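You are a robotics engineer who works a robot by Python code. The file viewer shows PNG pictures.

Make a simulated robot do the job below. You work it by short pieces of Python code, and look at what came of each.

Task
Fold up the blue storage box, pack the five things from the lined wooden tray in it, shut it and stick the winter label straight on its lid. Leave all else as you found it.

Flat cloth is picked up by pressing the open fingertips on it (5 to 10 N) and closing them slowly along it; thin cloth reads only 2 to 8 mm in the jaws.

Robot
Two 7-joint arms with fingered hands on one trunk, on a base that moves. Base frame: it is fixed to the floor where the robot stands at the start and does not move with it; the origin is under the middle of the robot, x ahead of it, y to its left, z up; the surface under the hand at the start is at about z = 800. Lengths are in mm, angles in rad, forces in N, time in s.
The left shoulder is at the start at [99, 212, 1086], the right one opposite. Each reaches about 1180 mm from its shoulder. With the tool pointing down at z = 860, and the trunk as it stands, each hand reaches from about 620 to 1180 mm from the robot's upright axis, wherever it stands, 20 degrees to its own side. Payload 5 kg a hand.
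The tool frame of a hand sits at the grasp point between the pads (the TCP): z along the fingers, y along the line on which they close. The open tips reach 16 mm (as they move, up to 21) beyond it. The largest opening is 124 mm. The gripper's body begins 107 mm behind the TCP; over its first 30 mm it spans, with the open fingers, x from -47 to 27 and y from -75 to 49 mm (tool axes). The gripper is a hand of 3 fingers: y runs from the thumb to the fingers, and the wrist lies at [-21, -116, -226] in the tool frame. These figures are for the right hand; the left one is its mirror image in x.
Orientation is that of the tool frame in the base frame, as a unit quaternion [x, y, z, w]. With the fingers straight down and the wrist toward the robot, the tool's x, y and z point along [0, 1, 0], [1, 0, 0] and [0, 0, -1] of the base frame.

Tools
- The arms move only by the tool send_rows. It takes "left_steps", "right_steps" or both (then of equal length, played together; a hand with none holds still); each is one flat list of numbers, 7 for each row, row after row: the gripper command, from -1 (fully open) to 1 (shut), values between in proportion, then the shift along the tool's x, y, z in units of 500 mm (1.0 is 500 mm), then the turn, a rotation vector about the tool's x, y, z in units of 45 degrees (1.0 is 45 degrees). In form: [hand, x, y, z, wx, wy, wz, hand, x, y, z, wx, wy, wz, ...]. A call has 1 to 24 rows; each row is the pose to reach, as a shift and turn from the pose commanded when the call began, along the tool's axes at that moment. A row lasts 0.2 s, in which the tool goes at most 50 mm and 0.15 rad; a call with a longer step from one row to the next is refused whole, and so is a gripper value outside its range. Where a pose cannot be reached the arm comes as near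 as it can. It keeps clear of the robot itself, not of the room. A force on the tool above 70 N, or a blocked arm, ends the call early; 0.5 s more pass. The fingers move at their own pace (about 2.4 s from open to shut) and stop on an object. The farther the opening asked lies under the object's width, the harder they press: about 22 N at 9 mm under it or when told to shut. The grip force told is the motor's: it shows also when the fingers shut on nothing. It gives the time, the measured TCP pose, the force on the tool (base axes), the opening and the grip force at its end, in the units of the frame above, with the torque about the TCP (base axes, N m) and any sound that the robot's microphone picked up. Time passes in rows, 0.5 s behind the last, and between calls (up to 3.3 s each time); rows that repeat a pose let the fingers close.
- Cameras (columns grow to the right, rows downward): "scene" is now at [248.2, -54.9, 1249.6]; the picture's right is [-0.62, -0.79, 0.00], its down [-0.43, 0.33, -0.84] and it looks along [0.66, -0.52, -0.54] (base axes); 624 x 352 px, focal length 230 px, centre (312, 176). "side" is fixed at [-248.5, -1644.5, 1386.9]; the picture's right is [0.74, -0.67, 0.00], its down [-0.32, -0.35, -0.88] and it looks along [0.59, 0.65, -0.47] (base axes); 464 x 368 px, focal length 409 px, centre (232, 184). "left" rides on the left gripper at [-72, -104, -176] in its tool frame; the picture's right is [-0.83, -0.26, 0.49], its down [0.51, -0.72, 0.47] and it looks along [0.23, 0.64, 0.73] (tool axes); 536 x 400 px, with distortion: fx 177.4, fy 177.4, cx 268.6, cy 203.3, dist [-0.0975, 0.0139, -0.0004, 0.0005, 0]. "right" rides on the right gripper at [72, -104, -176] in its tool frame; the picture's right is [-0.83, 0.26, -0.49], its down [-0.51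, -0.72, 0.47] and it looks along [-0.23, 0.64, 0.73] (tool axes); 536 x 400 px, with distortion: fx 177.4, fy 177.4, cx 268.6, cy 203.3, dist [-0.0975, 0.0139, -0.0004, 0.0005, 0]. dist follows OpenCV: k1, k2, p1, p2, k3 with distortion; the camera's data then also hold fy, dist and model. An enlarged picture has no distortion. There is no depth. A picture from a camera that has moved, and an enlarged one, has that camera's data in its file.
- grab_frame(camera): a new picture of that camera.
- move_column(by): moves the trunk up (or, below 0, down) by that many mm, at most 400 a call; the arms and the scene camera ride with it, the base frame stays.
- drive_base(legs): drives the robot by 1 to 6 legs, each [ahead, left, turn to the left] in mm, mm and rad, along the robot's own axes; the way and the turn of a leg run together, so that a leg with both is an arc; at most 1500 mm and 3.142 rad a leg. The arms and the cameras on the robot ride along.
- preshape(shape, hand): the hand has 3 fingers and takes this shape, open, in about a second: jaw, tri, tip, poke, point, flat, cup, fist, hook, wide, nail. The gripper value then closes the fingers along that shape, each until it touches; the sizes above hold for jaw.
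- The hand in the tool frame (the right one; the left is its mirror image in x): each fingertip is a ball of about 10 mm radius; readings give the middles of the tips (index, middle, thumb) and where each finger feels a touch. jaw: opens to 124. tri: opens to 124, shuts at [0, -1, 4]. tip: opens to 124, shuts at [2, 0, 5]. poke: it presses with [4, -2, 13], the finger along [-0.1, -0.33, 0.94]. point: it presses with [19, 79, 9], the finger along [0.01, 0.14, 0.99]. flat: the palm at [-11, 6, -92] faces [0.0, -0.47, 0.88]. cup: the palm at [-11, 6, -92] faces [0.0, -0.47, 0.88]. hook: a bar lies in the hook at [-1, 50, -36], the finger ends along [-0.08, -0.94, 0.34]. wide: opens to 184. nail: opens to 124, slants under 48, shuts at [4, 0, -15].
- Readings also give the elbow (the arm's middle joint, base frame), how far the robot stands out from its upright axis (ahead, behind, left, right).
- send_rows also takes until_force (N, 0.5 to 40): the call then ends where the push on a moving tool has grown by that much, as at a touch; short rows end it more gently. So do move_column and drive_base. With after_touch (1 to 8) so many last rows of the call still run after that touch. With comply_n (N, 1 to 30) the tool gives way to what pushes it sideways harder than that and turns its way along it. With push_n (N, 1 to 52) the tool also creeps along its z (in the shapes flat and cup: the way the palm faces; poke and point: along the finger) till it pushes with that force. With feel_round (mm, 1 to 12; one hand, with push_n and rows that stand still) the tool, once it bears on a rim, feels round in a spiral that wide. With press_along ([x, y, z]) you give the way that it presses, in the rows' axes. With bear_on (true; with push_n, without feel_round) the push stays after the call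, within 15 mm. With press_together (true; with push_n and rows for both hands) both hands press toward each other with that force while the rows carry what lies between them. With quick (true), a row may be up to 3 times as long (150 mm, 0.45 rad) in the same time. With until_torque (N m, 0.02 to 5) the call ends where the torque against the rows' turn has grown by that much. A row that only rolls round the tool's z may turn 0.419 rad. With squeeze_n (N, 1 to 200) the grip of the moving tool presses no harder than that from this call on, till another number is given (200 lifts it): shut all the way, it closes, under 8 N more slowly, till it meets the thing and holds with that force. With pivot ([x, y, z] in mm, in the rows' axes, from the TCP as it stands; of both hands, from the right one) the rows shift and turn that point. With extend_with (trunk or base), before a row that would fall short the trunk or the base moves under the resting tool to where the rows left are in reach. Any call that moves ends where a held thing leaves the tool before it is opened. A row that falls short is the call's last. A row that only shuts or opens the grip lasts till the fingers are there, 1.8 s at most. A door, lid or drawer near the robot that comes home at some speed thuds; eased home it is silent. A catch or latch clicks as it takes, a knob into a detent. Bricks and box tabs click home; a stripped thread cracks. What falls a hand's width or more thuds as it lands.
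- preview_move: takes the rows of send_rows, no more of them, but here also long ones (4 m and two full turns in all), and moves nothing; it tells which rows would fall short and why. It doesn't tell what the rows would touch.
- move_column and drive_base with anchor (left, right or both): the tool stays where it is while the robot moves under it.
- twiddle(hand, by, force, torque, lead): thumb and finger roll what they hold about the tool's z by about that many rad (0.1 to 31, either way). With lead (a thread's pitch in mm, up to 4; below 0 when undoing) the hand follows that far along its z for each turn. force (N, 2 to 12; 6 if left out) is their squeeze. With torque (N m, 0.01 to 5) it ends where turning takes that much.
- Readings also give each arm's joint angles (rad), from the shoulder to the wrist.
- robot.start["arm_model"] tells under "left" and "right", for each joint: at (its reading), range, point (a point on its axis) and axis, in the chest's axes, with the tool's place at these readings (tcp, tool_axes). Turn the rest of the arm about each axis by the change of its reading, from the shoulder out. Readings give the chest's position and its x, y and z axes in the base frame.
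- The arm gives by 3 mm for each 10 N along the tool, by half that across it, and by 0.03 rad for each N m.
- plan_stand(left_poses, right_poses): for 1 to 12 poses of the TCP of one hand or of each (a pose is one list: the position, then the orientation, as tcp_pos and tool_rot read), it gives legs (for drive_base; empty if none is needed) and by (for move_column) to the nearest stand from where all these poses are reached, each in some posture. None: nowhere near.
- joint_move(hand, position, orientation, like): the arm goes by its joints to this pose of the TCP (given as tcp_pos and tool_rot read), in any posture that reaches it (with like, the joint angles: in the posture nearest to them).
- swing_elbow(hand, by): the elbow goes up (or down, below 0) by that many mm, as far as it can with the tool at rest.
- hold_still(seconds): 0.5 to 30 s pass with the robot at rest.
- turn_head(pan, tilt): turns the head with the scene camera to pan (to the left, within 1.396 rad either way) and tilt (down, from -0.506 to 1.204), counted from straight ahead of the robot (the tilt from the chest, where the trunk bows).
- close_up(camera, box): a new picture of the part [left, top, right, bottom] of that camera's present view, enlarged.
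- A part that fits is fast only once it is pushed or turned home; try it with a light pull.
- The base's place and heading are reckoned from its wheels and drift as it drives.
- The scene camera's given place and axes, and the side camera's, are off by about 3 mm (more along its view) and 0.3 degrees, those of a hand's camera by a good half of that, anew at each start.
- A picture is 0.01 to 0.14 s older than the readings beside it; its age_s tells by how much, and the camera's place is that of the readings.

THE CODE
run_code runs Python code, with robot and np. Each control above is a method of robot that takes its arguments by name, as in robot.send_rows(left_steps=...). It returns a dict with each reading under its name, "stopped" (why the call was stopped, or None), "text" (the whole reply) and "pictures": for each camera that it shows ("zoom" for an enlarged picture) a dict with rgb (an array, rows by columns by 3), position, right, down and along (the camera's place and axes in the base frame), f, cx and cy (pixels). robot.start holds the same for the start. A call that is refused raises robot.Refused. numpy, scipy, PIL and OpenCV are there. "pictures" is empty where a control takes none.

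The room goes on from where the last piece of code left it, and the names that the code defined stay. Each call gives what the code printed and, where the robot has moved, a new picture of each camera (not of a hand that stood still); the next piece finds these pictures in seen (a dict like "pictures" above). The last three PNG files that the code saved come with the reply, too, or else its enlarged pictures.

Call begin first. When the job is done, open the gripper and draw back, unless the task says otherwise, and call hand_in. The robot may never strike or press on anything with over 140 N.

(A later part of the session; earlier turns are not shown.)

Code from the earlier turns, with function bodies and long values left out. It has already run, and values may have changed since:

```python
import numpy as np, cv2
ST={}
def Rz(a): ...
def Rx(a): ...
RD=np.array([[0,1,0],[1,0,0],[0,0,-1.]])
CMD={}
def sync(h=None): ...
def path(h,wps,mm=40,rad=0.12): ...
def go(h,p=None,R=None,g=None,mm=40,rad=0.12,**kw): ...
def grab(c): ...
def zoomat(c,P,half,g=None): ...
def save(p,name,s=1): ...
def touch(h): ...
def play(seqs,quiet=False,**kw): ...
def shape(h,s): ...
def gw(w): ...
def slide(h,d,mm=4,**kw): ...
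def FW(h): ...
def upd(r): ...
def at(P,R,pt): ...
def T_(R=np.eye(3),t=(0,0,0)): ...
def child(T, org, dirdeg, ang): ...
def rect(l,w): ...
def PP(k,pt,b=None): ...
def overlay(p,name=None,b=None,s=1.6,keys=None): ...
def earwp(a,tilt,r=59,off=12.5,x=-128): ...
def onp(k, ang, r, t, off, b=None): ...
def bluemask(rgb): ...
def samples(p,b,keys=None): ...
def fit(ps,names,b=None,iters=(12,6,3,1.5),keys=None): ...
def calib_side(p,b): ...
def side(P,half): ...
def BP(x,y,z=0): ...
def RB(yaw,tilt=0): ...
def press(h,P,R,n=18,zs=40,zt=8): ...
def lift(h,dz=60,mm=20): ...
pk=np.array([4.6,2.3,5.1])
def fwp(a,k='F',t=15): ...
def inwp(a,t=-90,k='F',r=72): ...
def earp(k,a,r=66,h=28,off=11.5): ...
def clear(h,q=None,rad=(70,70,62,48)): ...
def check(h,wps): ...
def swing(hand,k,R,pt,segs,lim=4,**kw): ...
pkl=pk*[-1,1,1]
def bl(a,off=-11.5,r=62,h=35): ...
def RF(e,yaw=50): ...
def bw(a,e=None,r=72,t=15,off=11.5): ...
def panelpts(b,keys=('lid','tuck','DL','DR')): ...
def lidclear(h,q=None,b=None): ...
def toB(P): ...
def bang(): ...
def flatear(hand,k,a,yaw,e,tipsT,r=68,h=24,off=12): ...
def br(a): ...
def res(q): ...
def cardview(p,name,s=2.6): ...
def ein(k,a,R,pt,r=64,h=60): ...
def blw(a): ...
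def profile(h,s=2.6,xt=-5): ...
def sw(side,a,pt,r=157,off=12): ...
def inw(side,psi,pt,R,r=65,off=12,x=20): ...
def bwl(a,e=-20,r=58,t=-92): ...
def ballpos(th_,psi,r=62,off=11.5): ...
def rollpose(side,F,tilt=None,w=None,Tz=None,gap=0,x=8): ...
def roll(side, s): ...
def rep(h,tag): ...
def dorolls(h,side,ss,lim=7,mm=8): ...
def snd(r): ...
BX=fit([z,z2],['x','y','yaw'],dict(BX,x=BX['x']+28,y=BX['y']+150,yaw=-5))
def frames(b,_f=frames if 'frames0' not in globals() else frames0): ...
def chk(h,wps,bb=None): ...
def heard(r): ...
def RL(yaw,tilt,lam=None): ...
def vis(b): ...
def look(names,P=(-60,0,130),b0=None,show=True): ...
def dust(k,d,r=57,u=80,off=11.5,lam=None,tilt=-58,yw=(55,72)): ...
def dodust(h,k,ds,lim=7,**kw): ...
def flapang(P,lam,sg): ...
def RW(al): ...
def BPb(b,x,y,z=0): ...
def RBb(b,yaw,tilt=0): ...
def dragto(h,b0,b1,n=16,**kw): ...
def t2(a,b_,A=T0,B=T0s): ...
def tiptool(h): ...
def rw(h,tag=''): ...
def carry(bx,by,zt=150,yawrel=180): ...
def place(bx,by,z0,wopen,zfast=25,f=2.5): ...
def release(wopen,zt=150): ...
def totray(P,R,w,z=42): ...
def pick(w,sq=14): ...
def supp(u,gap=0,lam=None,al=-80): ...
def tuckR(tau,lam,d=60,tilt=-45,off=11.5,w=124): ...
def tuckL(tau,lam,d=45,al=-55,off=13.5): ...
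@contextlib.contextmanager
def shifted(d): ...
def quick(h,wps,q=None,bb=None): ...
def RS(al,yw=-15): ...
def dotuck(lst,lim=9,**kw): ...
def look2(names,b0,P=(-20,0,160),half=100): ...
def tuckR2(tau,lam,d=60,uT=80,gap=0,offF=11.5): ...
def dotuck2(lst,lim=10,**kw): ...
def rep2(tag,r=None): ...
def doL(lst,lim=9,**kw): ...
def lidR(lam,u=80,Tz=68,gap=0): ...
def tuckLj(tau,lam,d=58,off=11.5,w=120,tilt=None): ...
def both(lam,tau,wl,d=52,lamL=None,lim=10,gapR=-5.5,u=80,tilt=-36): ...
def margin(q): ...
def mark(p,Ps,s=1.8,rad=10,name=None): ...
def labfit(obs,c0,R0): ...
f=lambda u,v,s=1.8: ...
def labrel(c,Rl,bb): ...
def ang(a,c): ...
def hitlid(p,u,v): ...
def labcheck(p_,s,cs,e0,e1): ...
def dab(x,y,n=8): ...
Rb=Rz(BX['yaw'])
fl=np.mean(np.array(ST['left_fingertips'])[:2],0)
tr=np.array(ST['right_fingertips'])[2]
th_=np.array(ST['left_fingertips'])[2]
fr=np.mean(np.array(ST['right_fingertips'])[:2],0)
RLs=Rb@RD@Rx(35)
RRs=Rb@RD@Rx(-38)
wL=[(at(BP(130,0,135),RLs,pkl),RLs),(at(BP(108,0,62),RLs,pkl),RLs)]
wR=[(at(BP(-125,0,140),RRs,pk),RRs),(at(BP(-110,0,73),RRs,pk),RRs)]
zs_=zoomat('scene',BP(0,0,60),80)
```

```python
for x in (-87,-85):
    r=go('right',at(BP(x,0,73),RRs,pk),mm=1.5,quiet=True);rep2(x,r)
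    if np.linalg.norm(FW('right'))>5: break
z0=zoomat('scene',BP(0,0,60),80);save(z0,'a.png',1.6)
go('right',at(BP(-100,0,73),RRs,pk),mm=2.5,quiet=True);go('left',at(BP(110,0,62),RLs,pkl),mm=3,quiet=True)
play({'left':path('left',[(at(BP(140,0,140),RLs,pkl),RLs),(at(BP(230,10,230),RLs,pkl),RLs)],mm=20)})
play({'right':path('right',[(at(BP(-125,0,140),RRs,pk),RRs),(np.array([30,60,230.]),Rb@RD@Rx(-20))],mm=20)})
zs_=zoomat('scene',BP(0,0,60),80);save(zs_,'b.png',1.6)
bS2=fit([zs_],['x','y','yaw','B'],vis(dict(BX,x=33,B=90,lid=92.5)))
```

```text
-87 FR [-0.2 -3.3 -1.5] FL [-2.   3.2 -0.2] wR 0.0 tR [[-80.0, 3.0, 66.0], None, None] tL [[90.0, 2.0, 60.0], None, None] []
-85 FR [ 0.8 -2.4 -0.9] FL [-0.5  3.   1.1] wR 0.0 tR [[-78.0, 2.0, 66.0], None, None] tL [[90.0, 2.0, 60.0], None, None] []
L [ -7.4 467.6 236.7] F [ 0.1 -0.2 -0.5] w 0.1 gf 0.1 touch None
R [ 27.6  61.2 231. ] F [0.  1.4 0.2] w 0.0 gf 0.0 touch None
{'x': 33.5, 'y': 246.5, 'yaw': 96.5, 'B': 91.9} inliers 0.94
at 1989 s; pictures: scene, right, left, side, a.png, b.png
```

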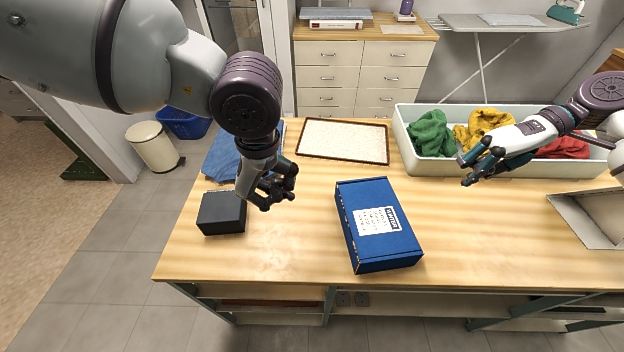

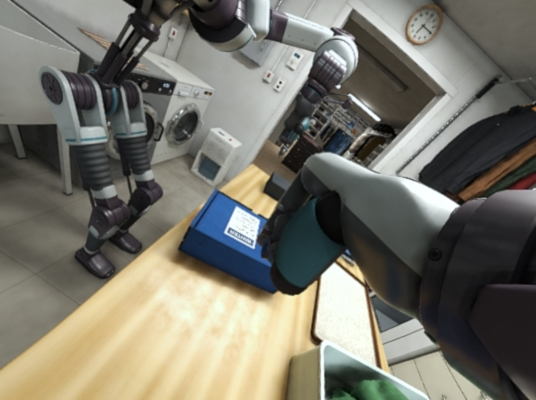

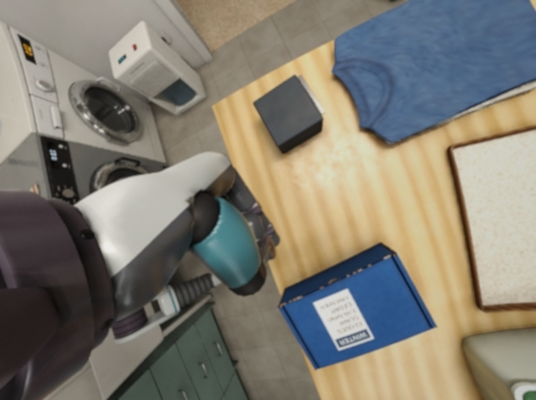

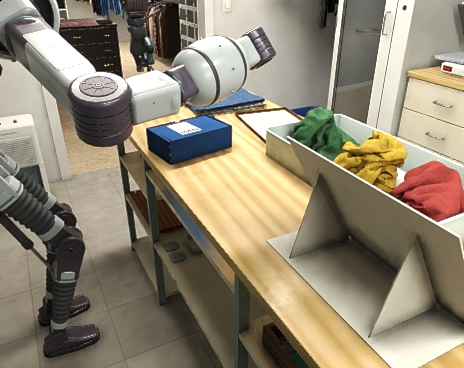

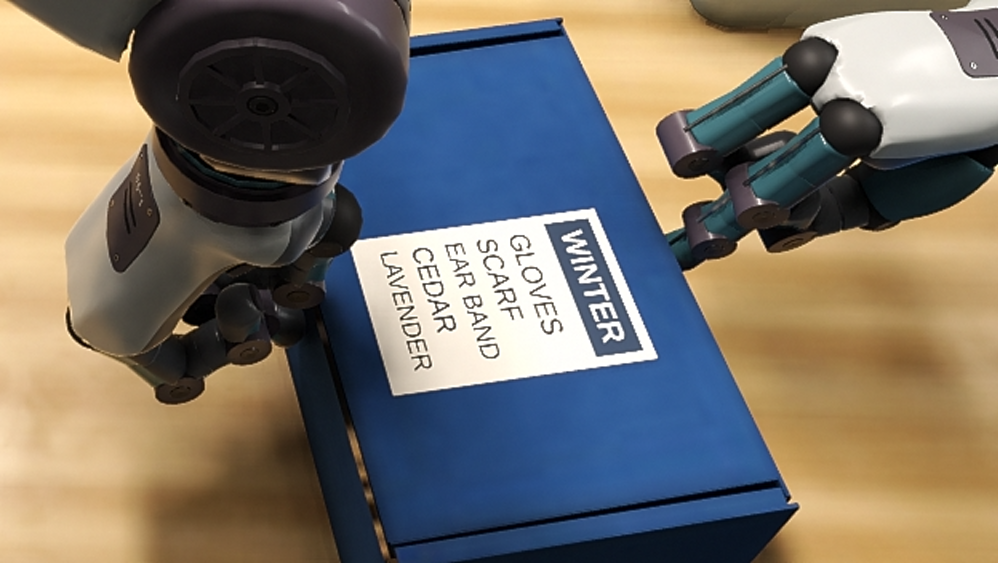

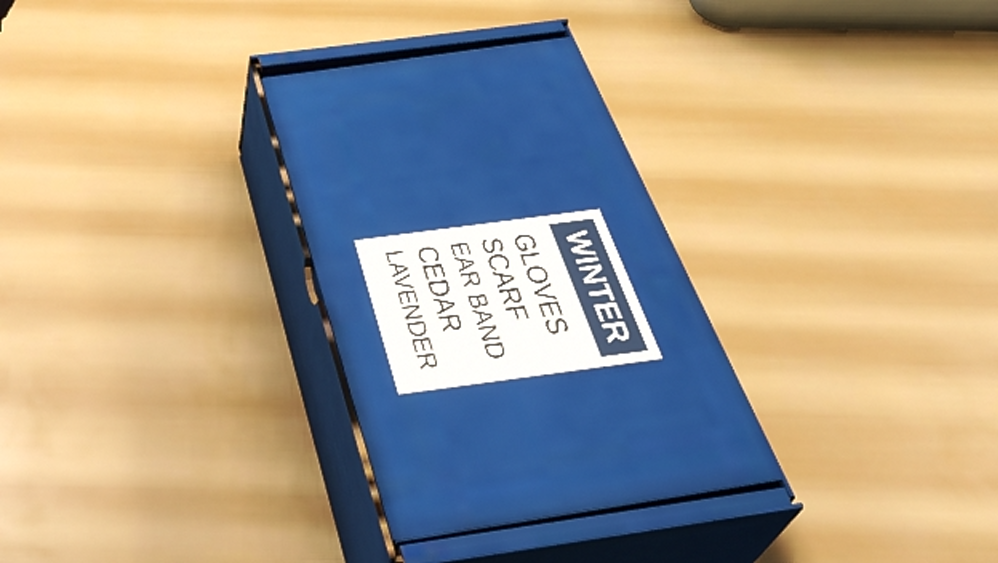

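```python
shape('left','jaw');shape('right','jaw')
sync('left');sync('right')
pL,RL_=CMD['left'];pR,RR_=CMD['right']
wL=[(np.array([20,560,320.]),RL_,-1)];wR=[(np.array([20,20,380.]),RR_,-1)]
chk('left',wL);chk('right',wR)
play({'left':path('left',wL,mm=25)});play({'right':path('right',wR,mm=25)})
za=zoomat('scene',BP(0,0,60),80)
r=upd(robot.hold_still(seconds=30));print(heard(r))
zb=zoomat('scene',BP(0,0,60),80);save(zb,'a.png',1.6)
print(fit([za],['x','y','yaw','B'],bS2)['B'],fit([zb],['x','y','yaw','B'],bS2)['B'])
s0=robot.start['pictures']['side']['rgb'];s1=grab('side')['rgb']
save(np.hstack([s0,s1]),'b.png',1.6)
zq=side(BP(0,0,50),50);save(zq,'c.png',1.8)
```

```text
[ 20. 560. 320.] err 0 {'stand': 931, 'bin': 607, 'table': 495, 'disp': 416} {'upper': 562, 'fore': 496, 'wrist': 520, 'palm': 414, 'cam': 492} [ 2.69  0.88 -2.16  2.3  -1.24  1.32 -0.18]
[ 20.  20. 380.] err 0 {'stand': 204, 'bin': 345, 'table': 359, 'disp': 664} {'upper': 419, 'fore': 440, 'wrist': 515, 'palm': 390, 'cam': 487} [ 1.07  1.26 -0.31  1.75  2.37 -1.68 -1.15]
L [ 20.6 561.9 317.7] F [ 0.7 -0.5 -0.2] w 122.6 gf 0.0 touch None
R [ 21.7  19.9 379.9] F [ 0.1 -0.3 -0.2] w 117.9 gf 0.0 touch None
[]
{'x': 33.4, 'y': 246.4, 'yaw': 96.5, 'B': 91.8} inliers 0.94
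{'x': 33.4, 'y': 246.4, 'yaw': 96.5, 'B': 91.8} inliers 0.94
91.83501798947178 91.84382229755649
at 2032 s; pictures: scene, right, left, side, a.png, b.png, c.png
```

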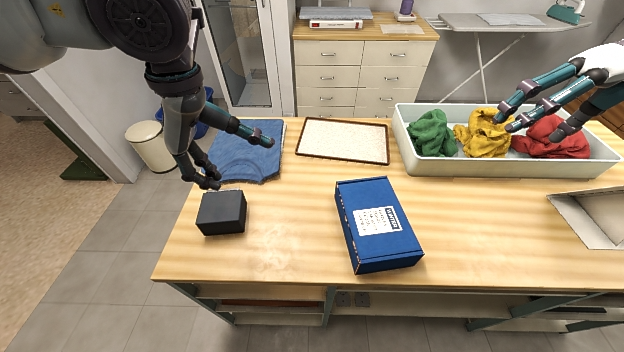

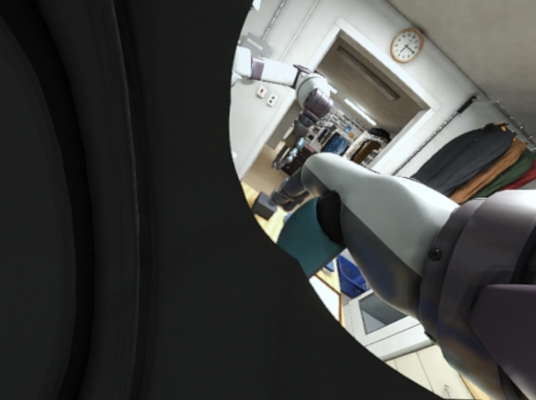

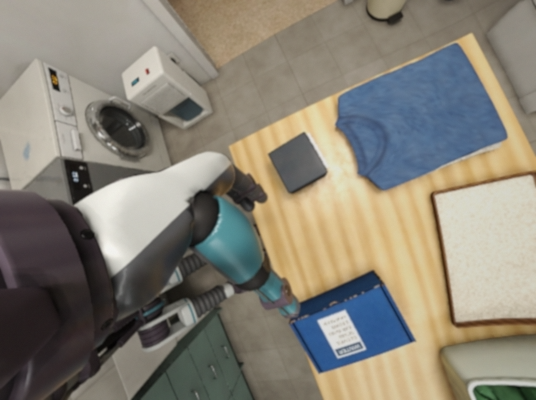

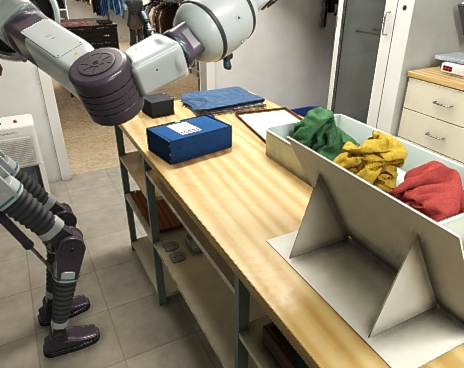

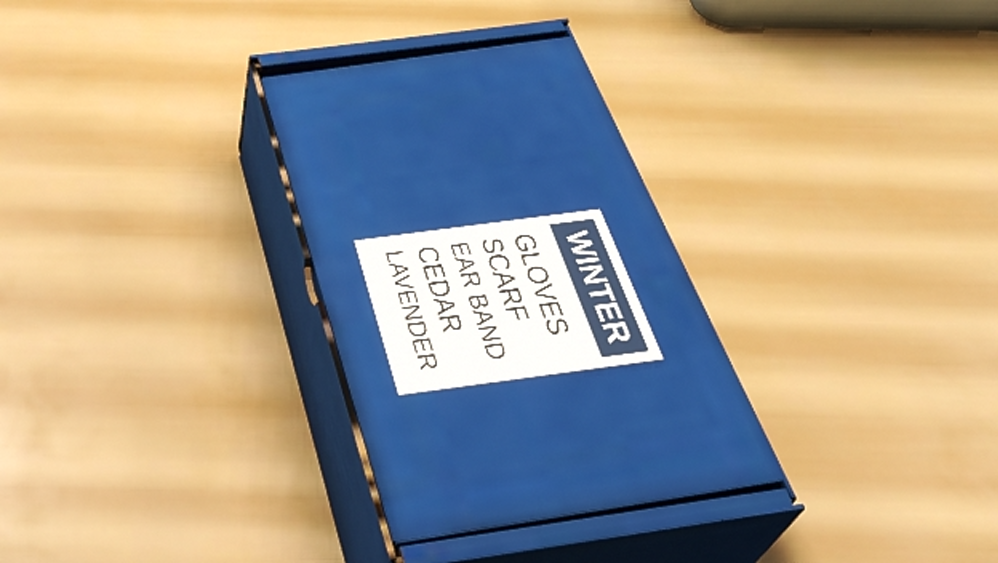

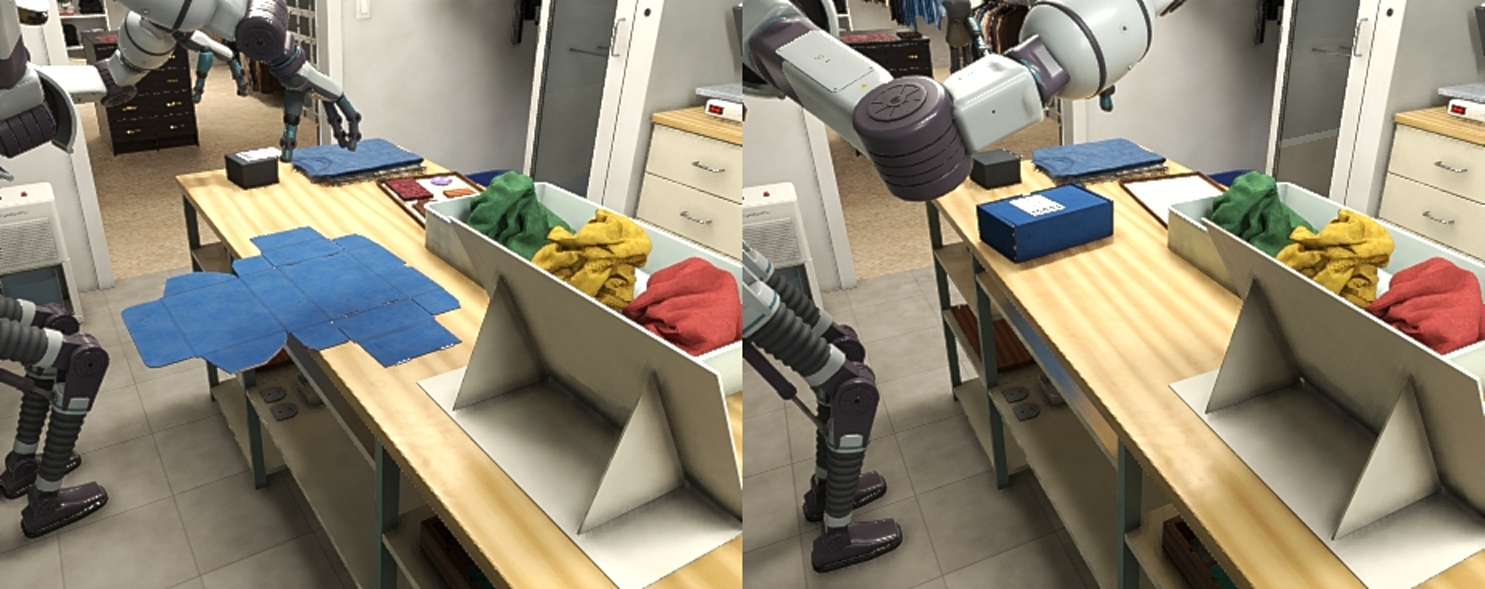

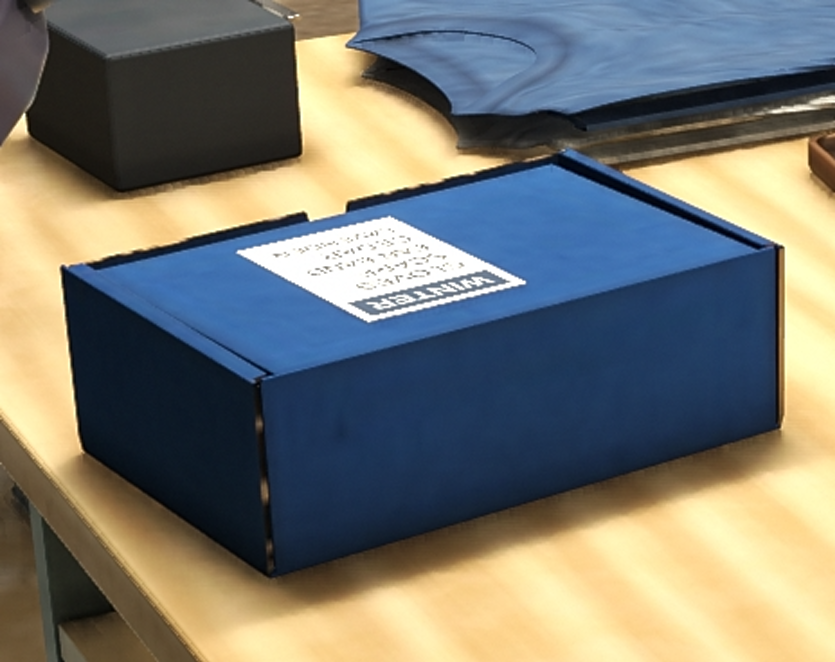

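```python
wR=[(np.array([30,0,290.]),Rb@RD@Rx(-8),-1)];chk('right',wR)
play({'right':path('right',wR,mm=25,rad=0.06)})
zb=zoomat('scene',BP(0,0,60),80);save(zb,'a.png',1.6)
labcheck(zb,1.6,[(663,360),(599,209),(354,240),(398,395)],(787,483),(570,32))
```

```text
[ 30.   0. 290.] err 0 {'stand': 190, 'bin': 293, 'table': 349, 'disp': 663} {'upper': 419, 'fore': 411, 'wrist': 460, 'palm': 312, 'cam': 434} [ 1.02  1.28 -0.38  1.78  2.15 -1.66 -1.25]
R [ 31.5  -2.4 289.7] F [-0.1  0.2 -1. ] w 117.9 gf 0.0 touch None
edges vs hinge [-1.23 -1.28 -1.45 -1.42] corners [[-45.5, 61.1], [-47.3, -16.0], [67.2, -19.0], [69.0, 58.1]] hinge x [-72.  120.4  87.3]
at 2037 s; pictures: scene, right, side, a.png
```

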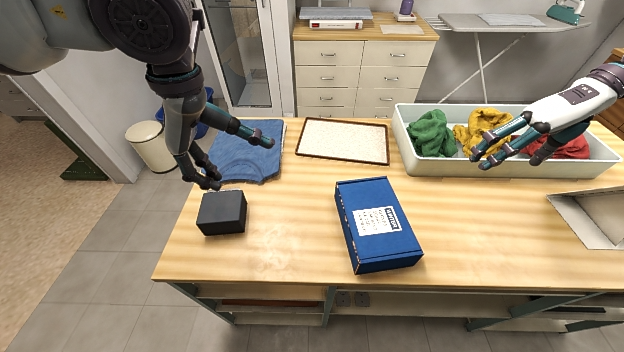

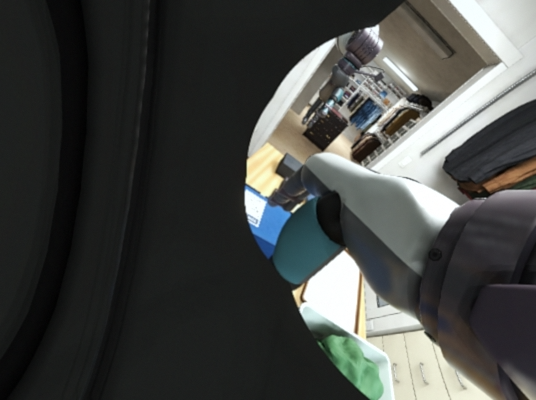

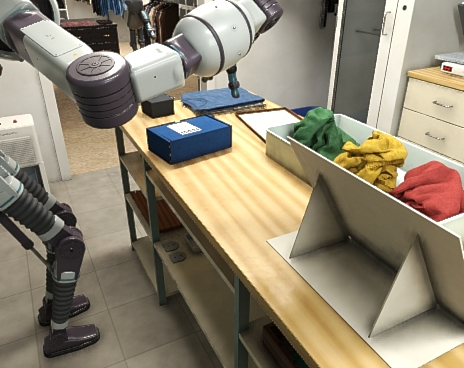

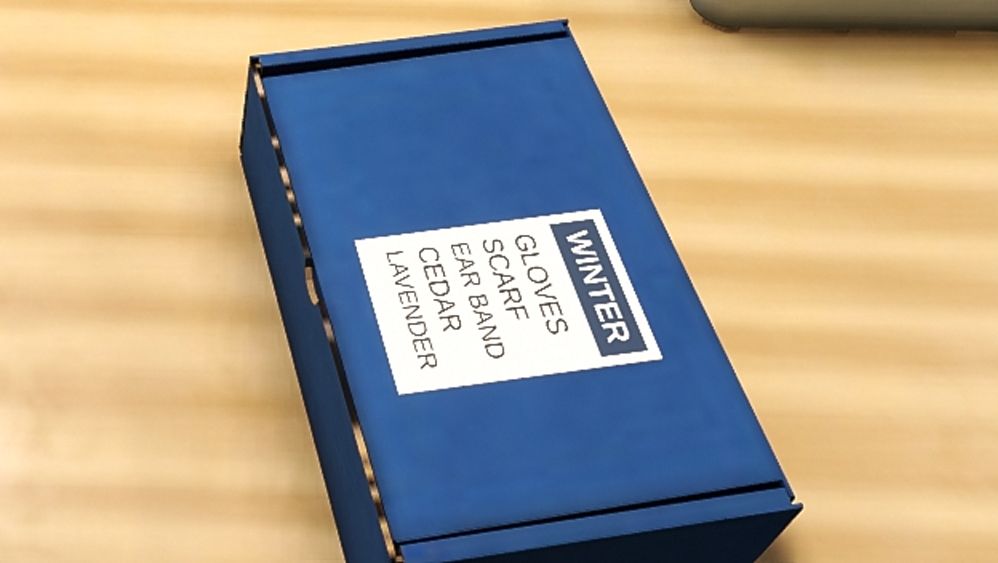

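```python
wR=[(np.array([40,40,235.]),Rb@RD@Rx(-22),-1)];chk('right',wR)
play({'right':path('right',wR,mm=25,rad=0.06)});print(ST['right_joint angles'],ST['left_grip_width'],ST['right_grip_width'])
```

```text
[ 40.  40. 235.] err 0 {'stand': 148, 'bin': 201, 'table': 290, 'disp': 664} {'upper': 401, 'fore': 356, 'wrist': 390, 'palm': 253, 'cam': 363} [ 0.89  1.2  -0.38  1.71  2.28 -1.56 -1.36]
R [ 40.5  41.4 234. ] F [-0.   1.  -0.5] w 117.9 gf 0.0 touch None
[0.883, 1.203, -0.377, 1.716, 2.278, -1.555, -1.358] 122.6 117.9
at 2041 s; pictures: scene, right, side
```

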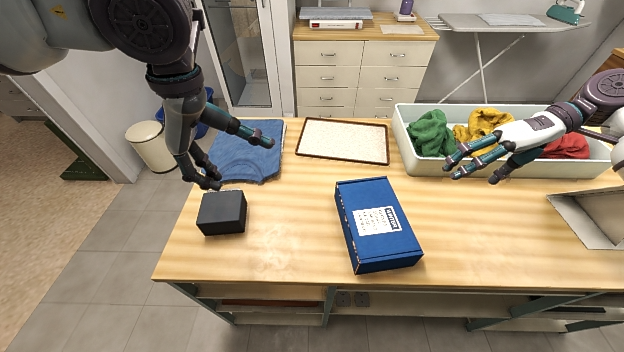

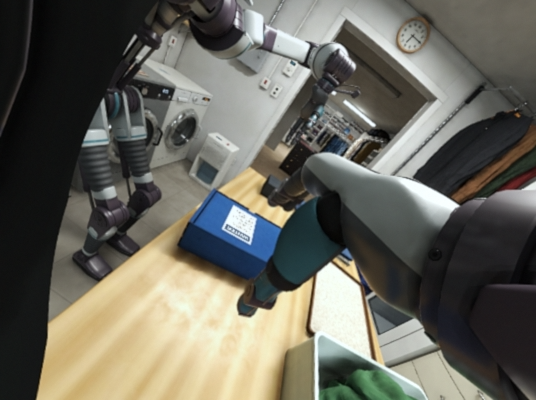

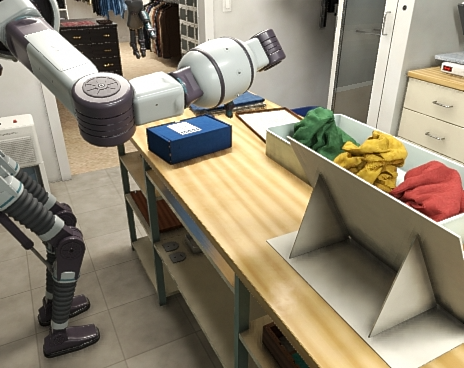

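Request:
hand_in()

```text
Handed in.
```

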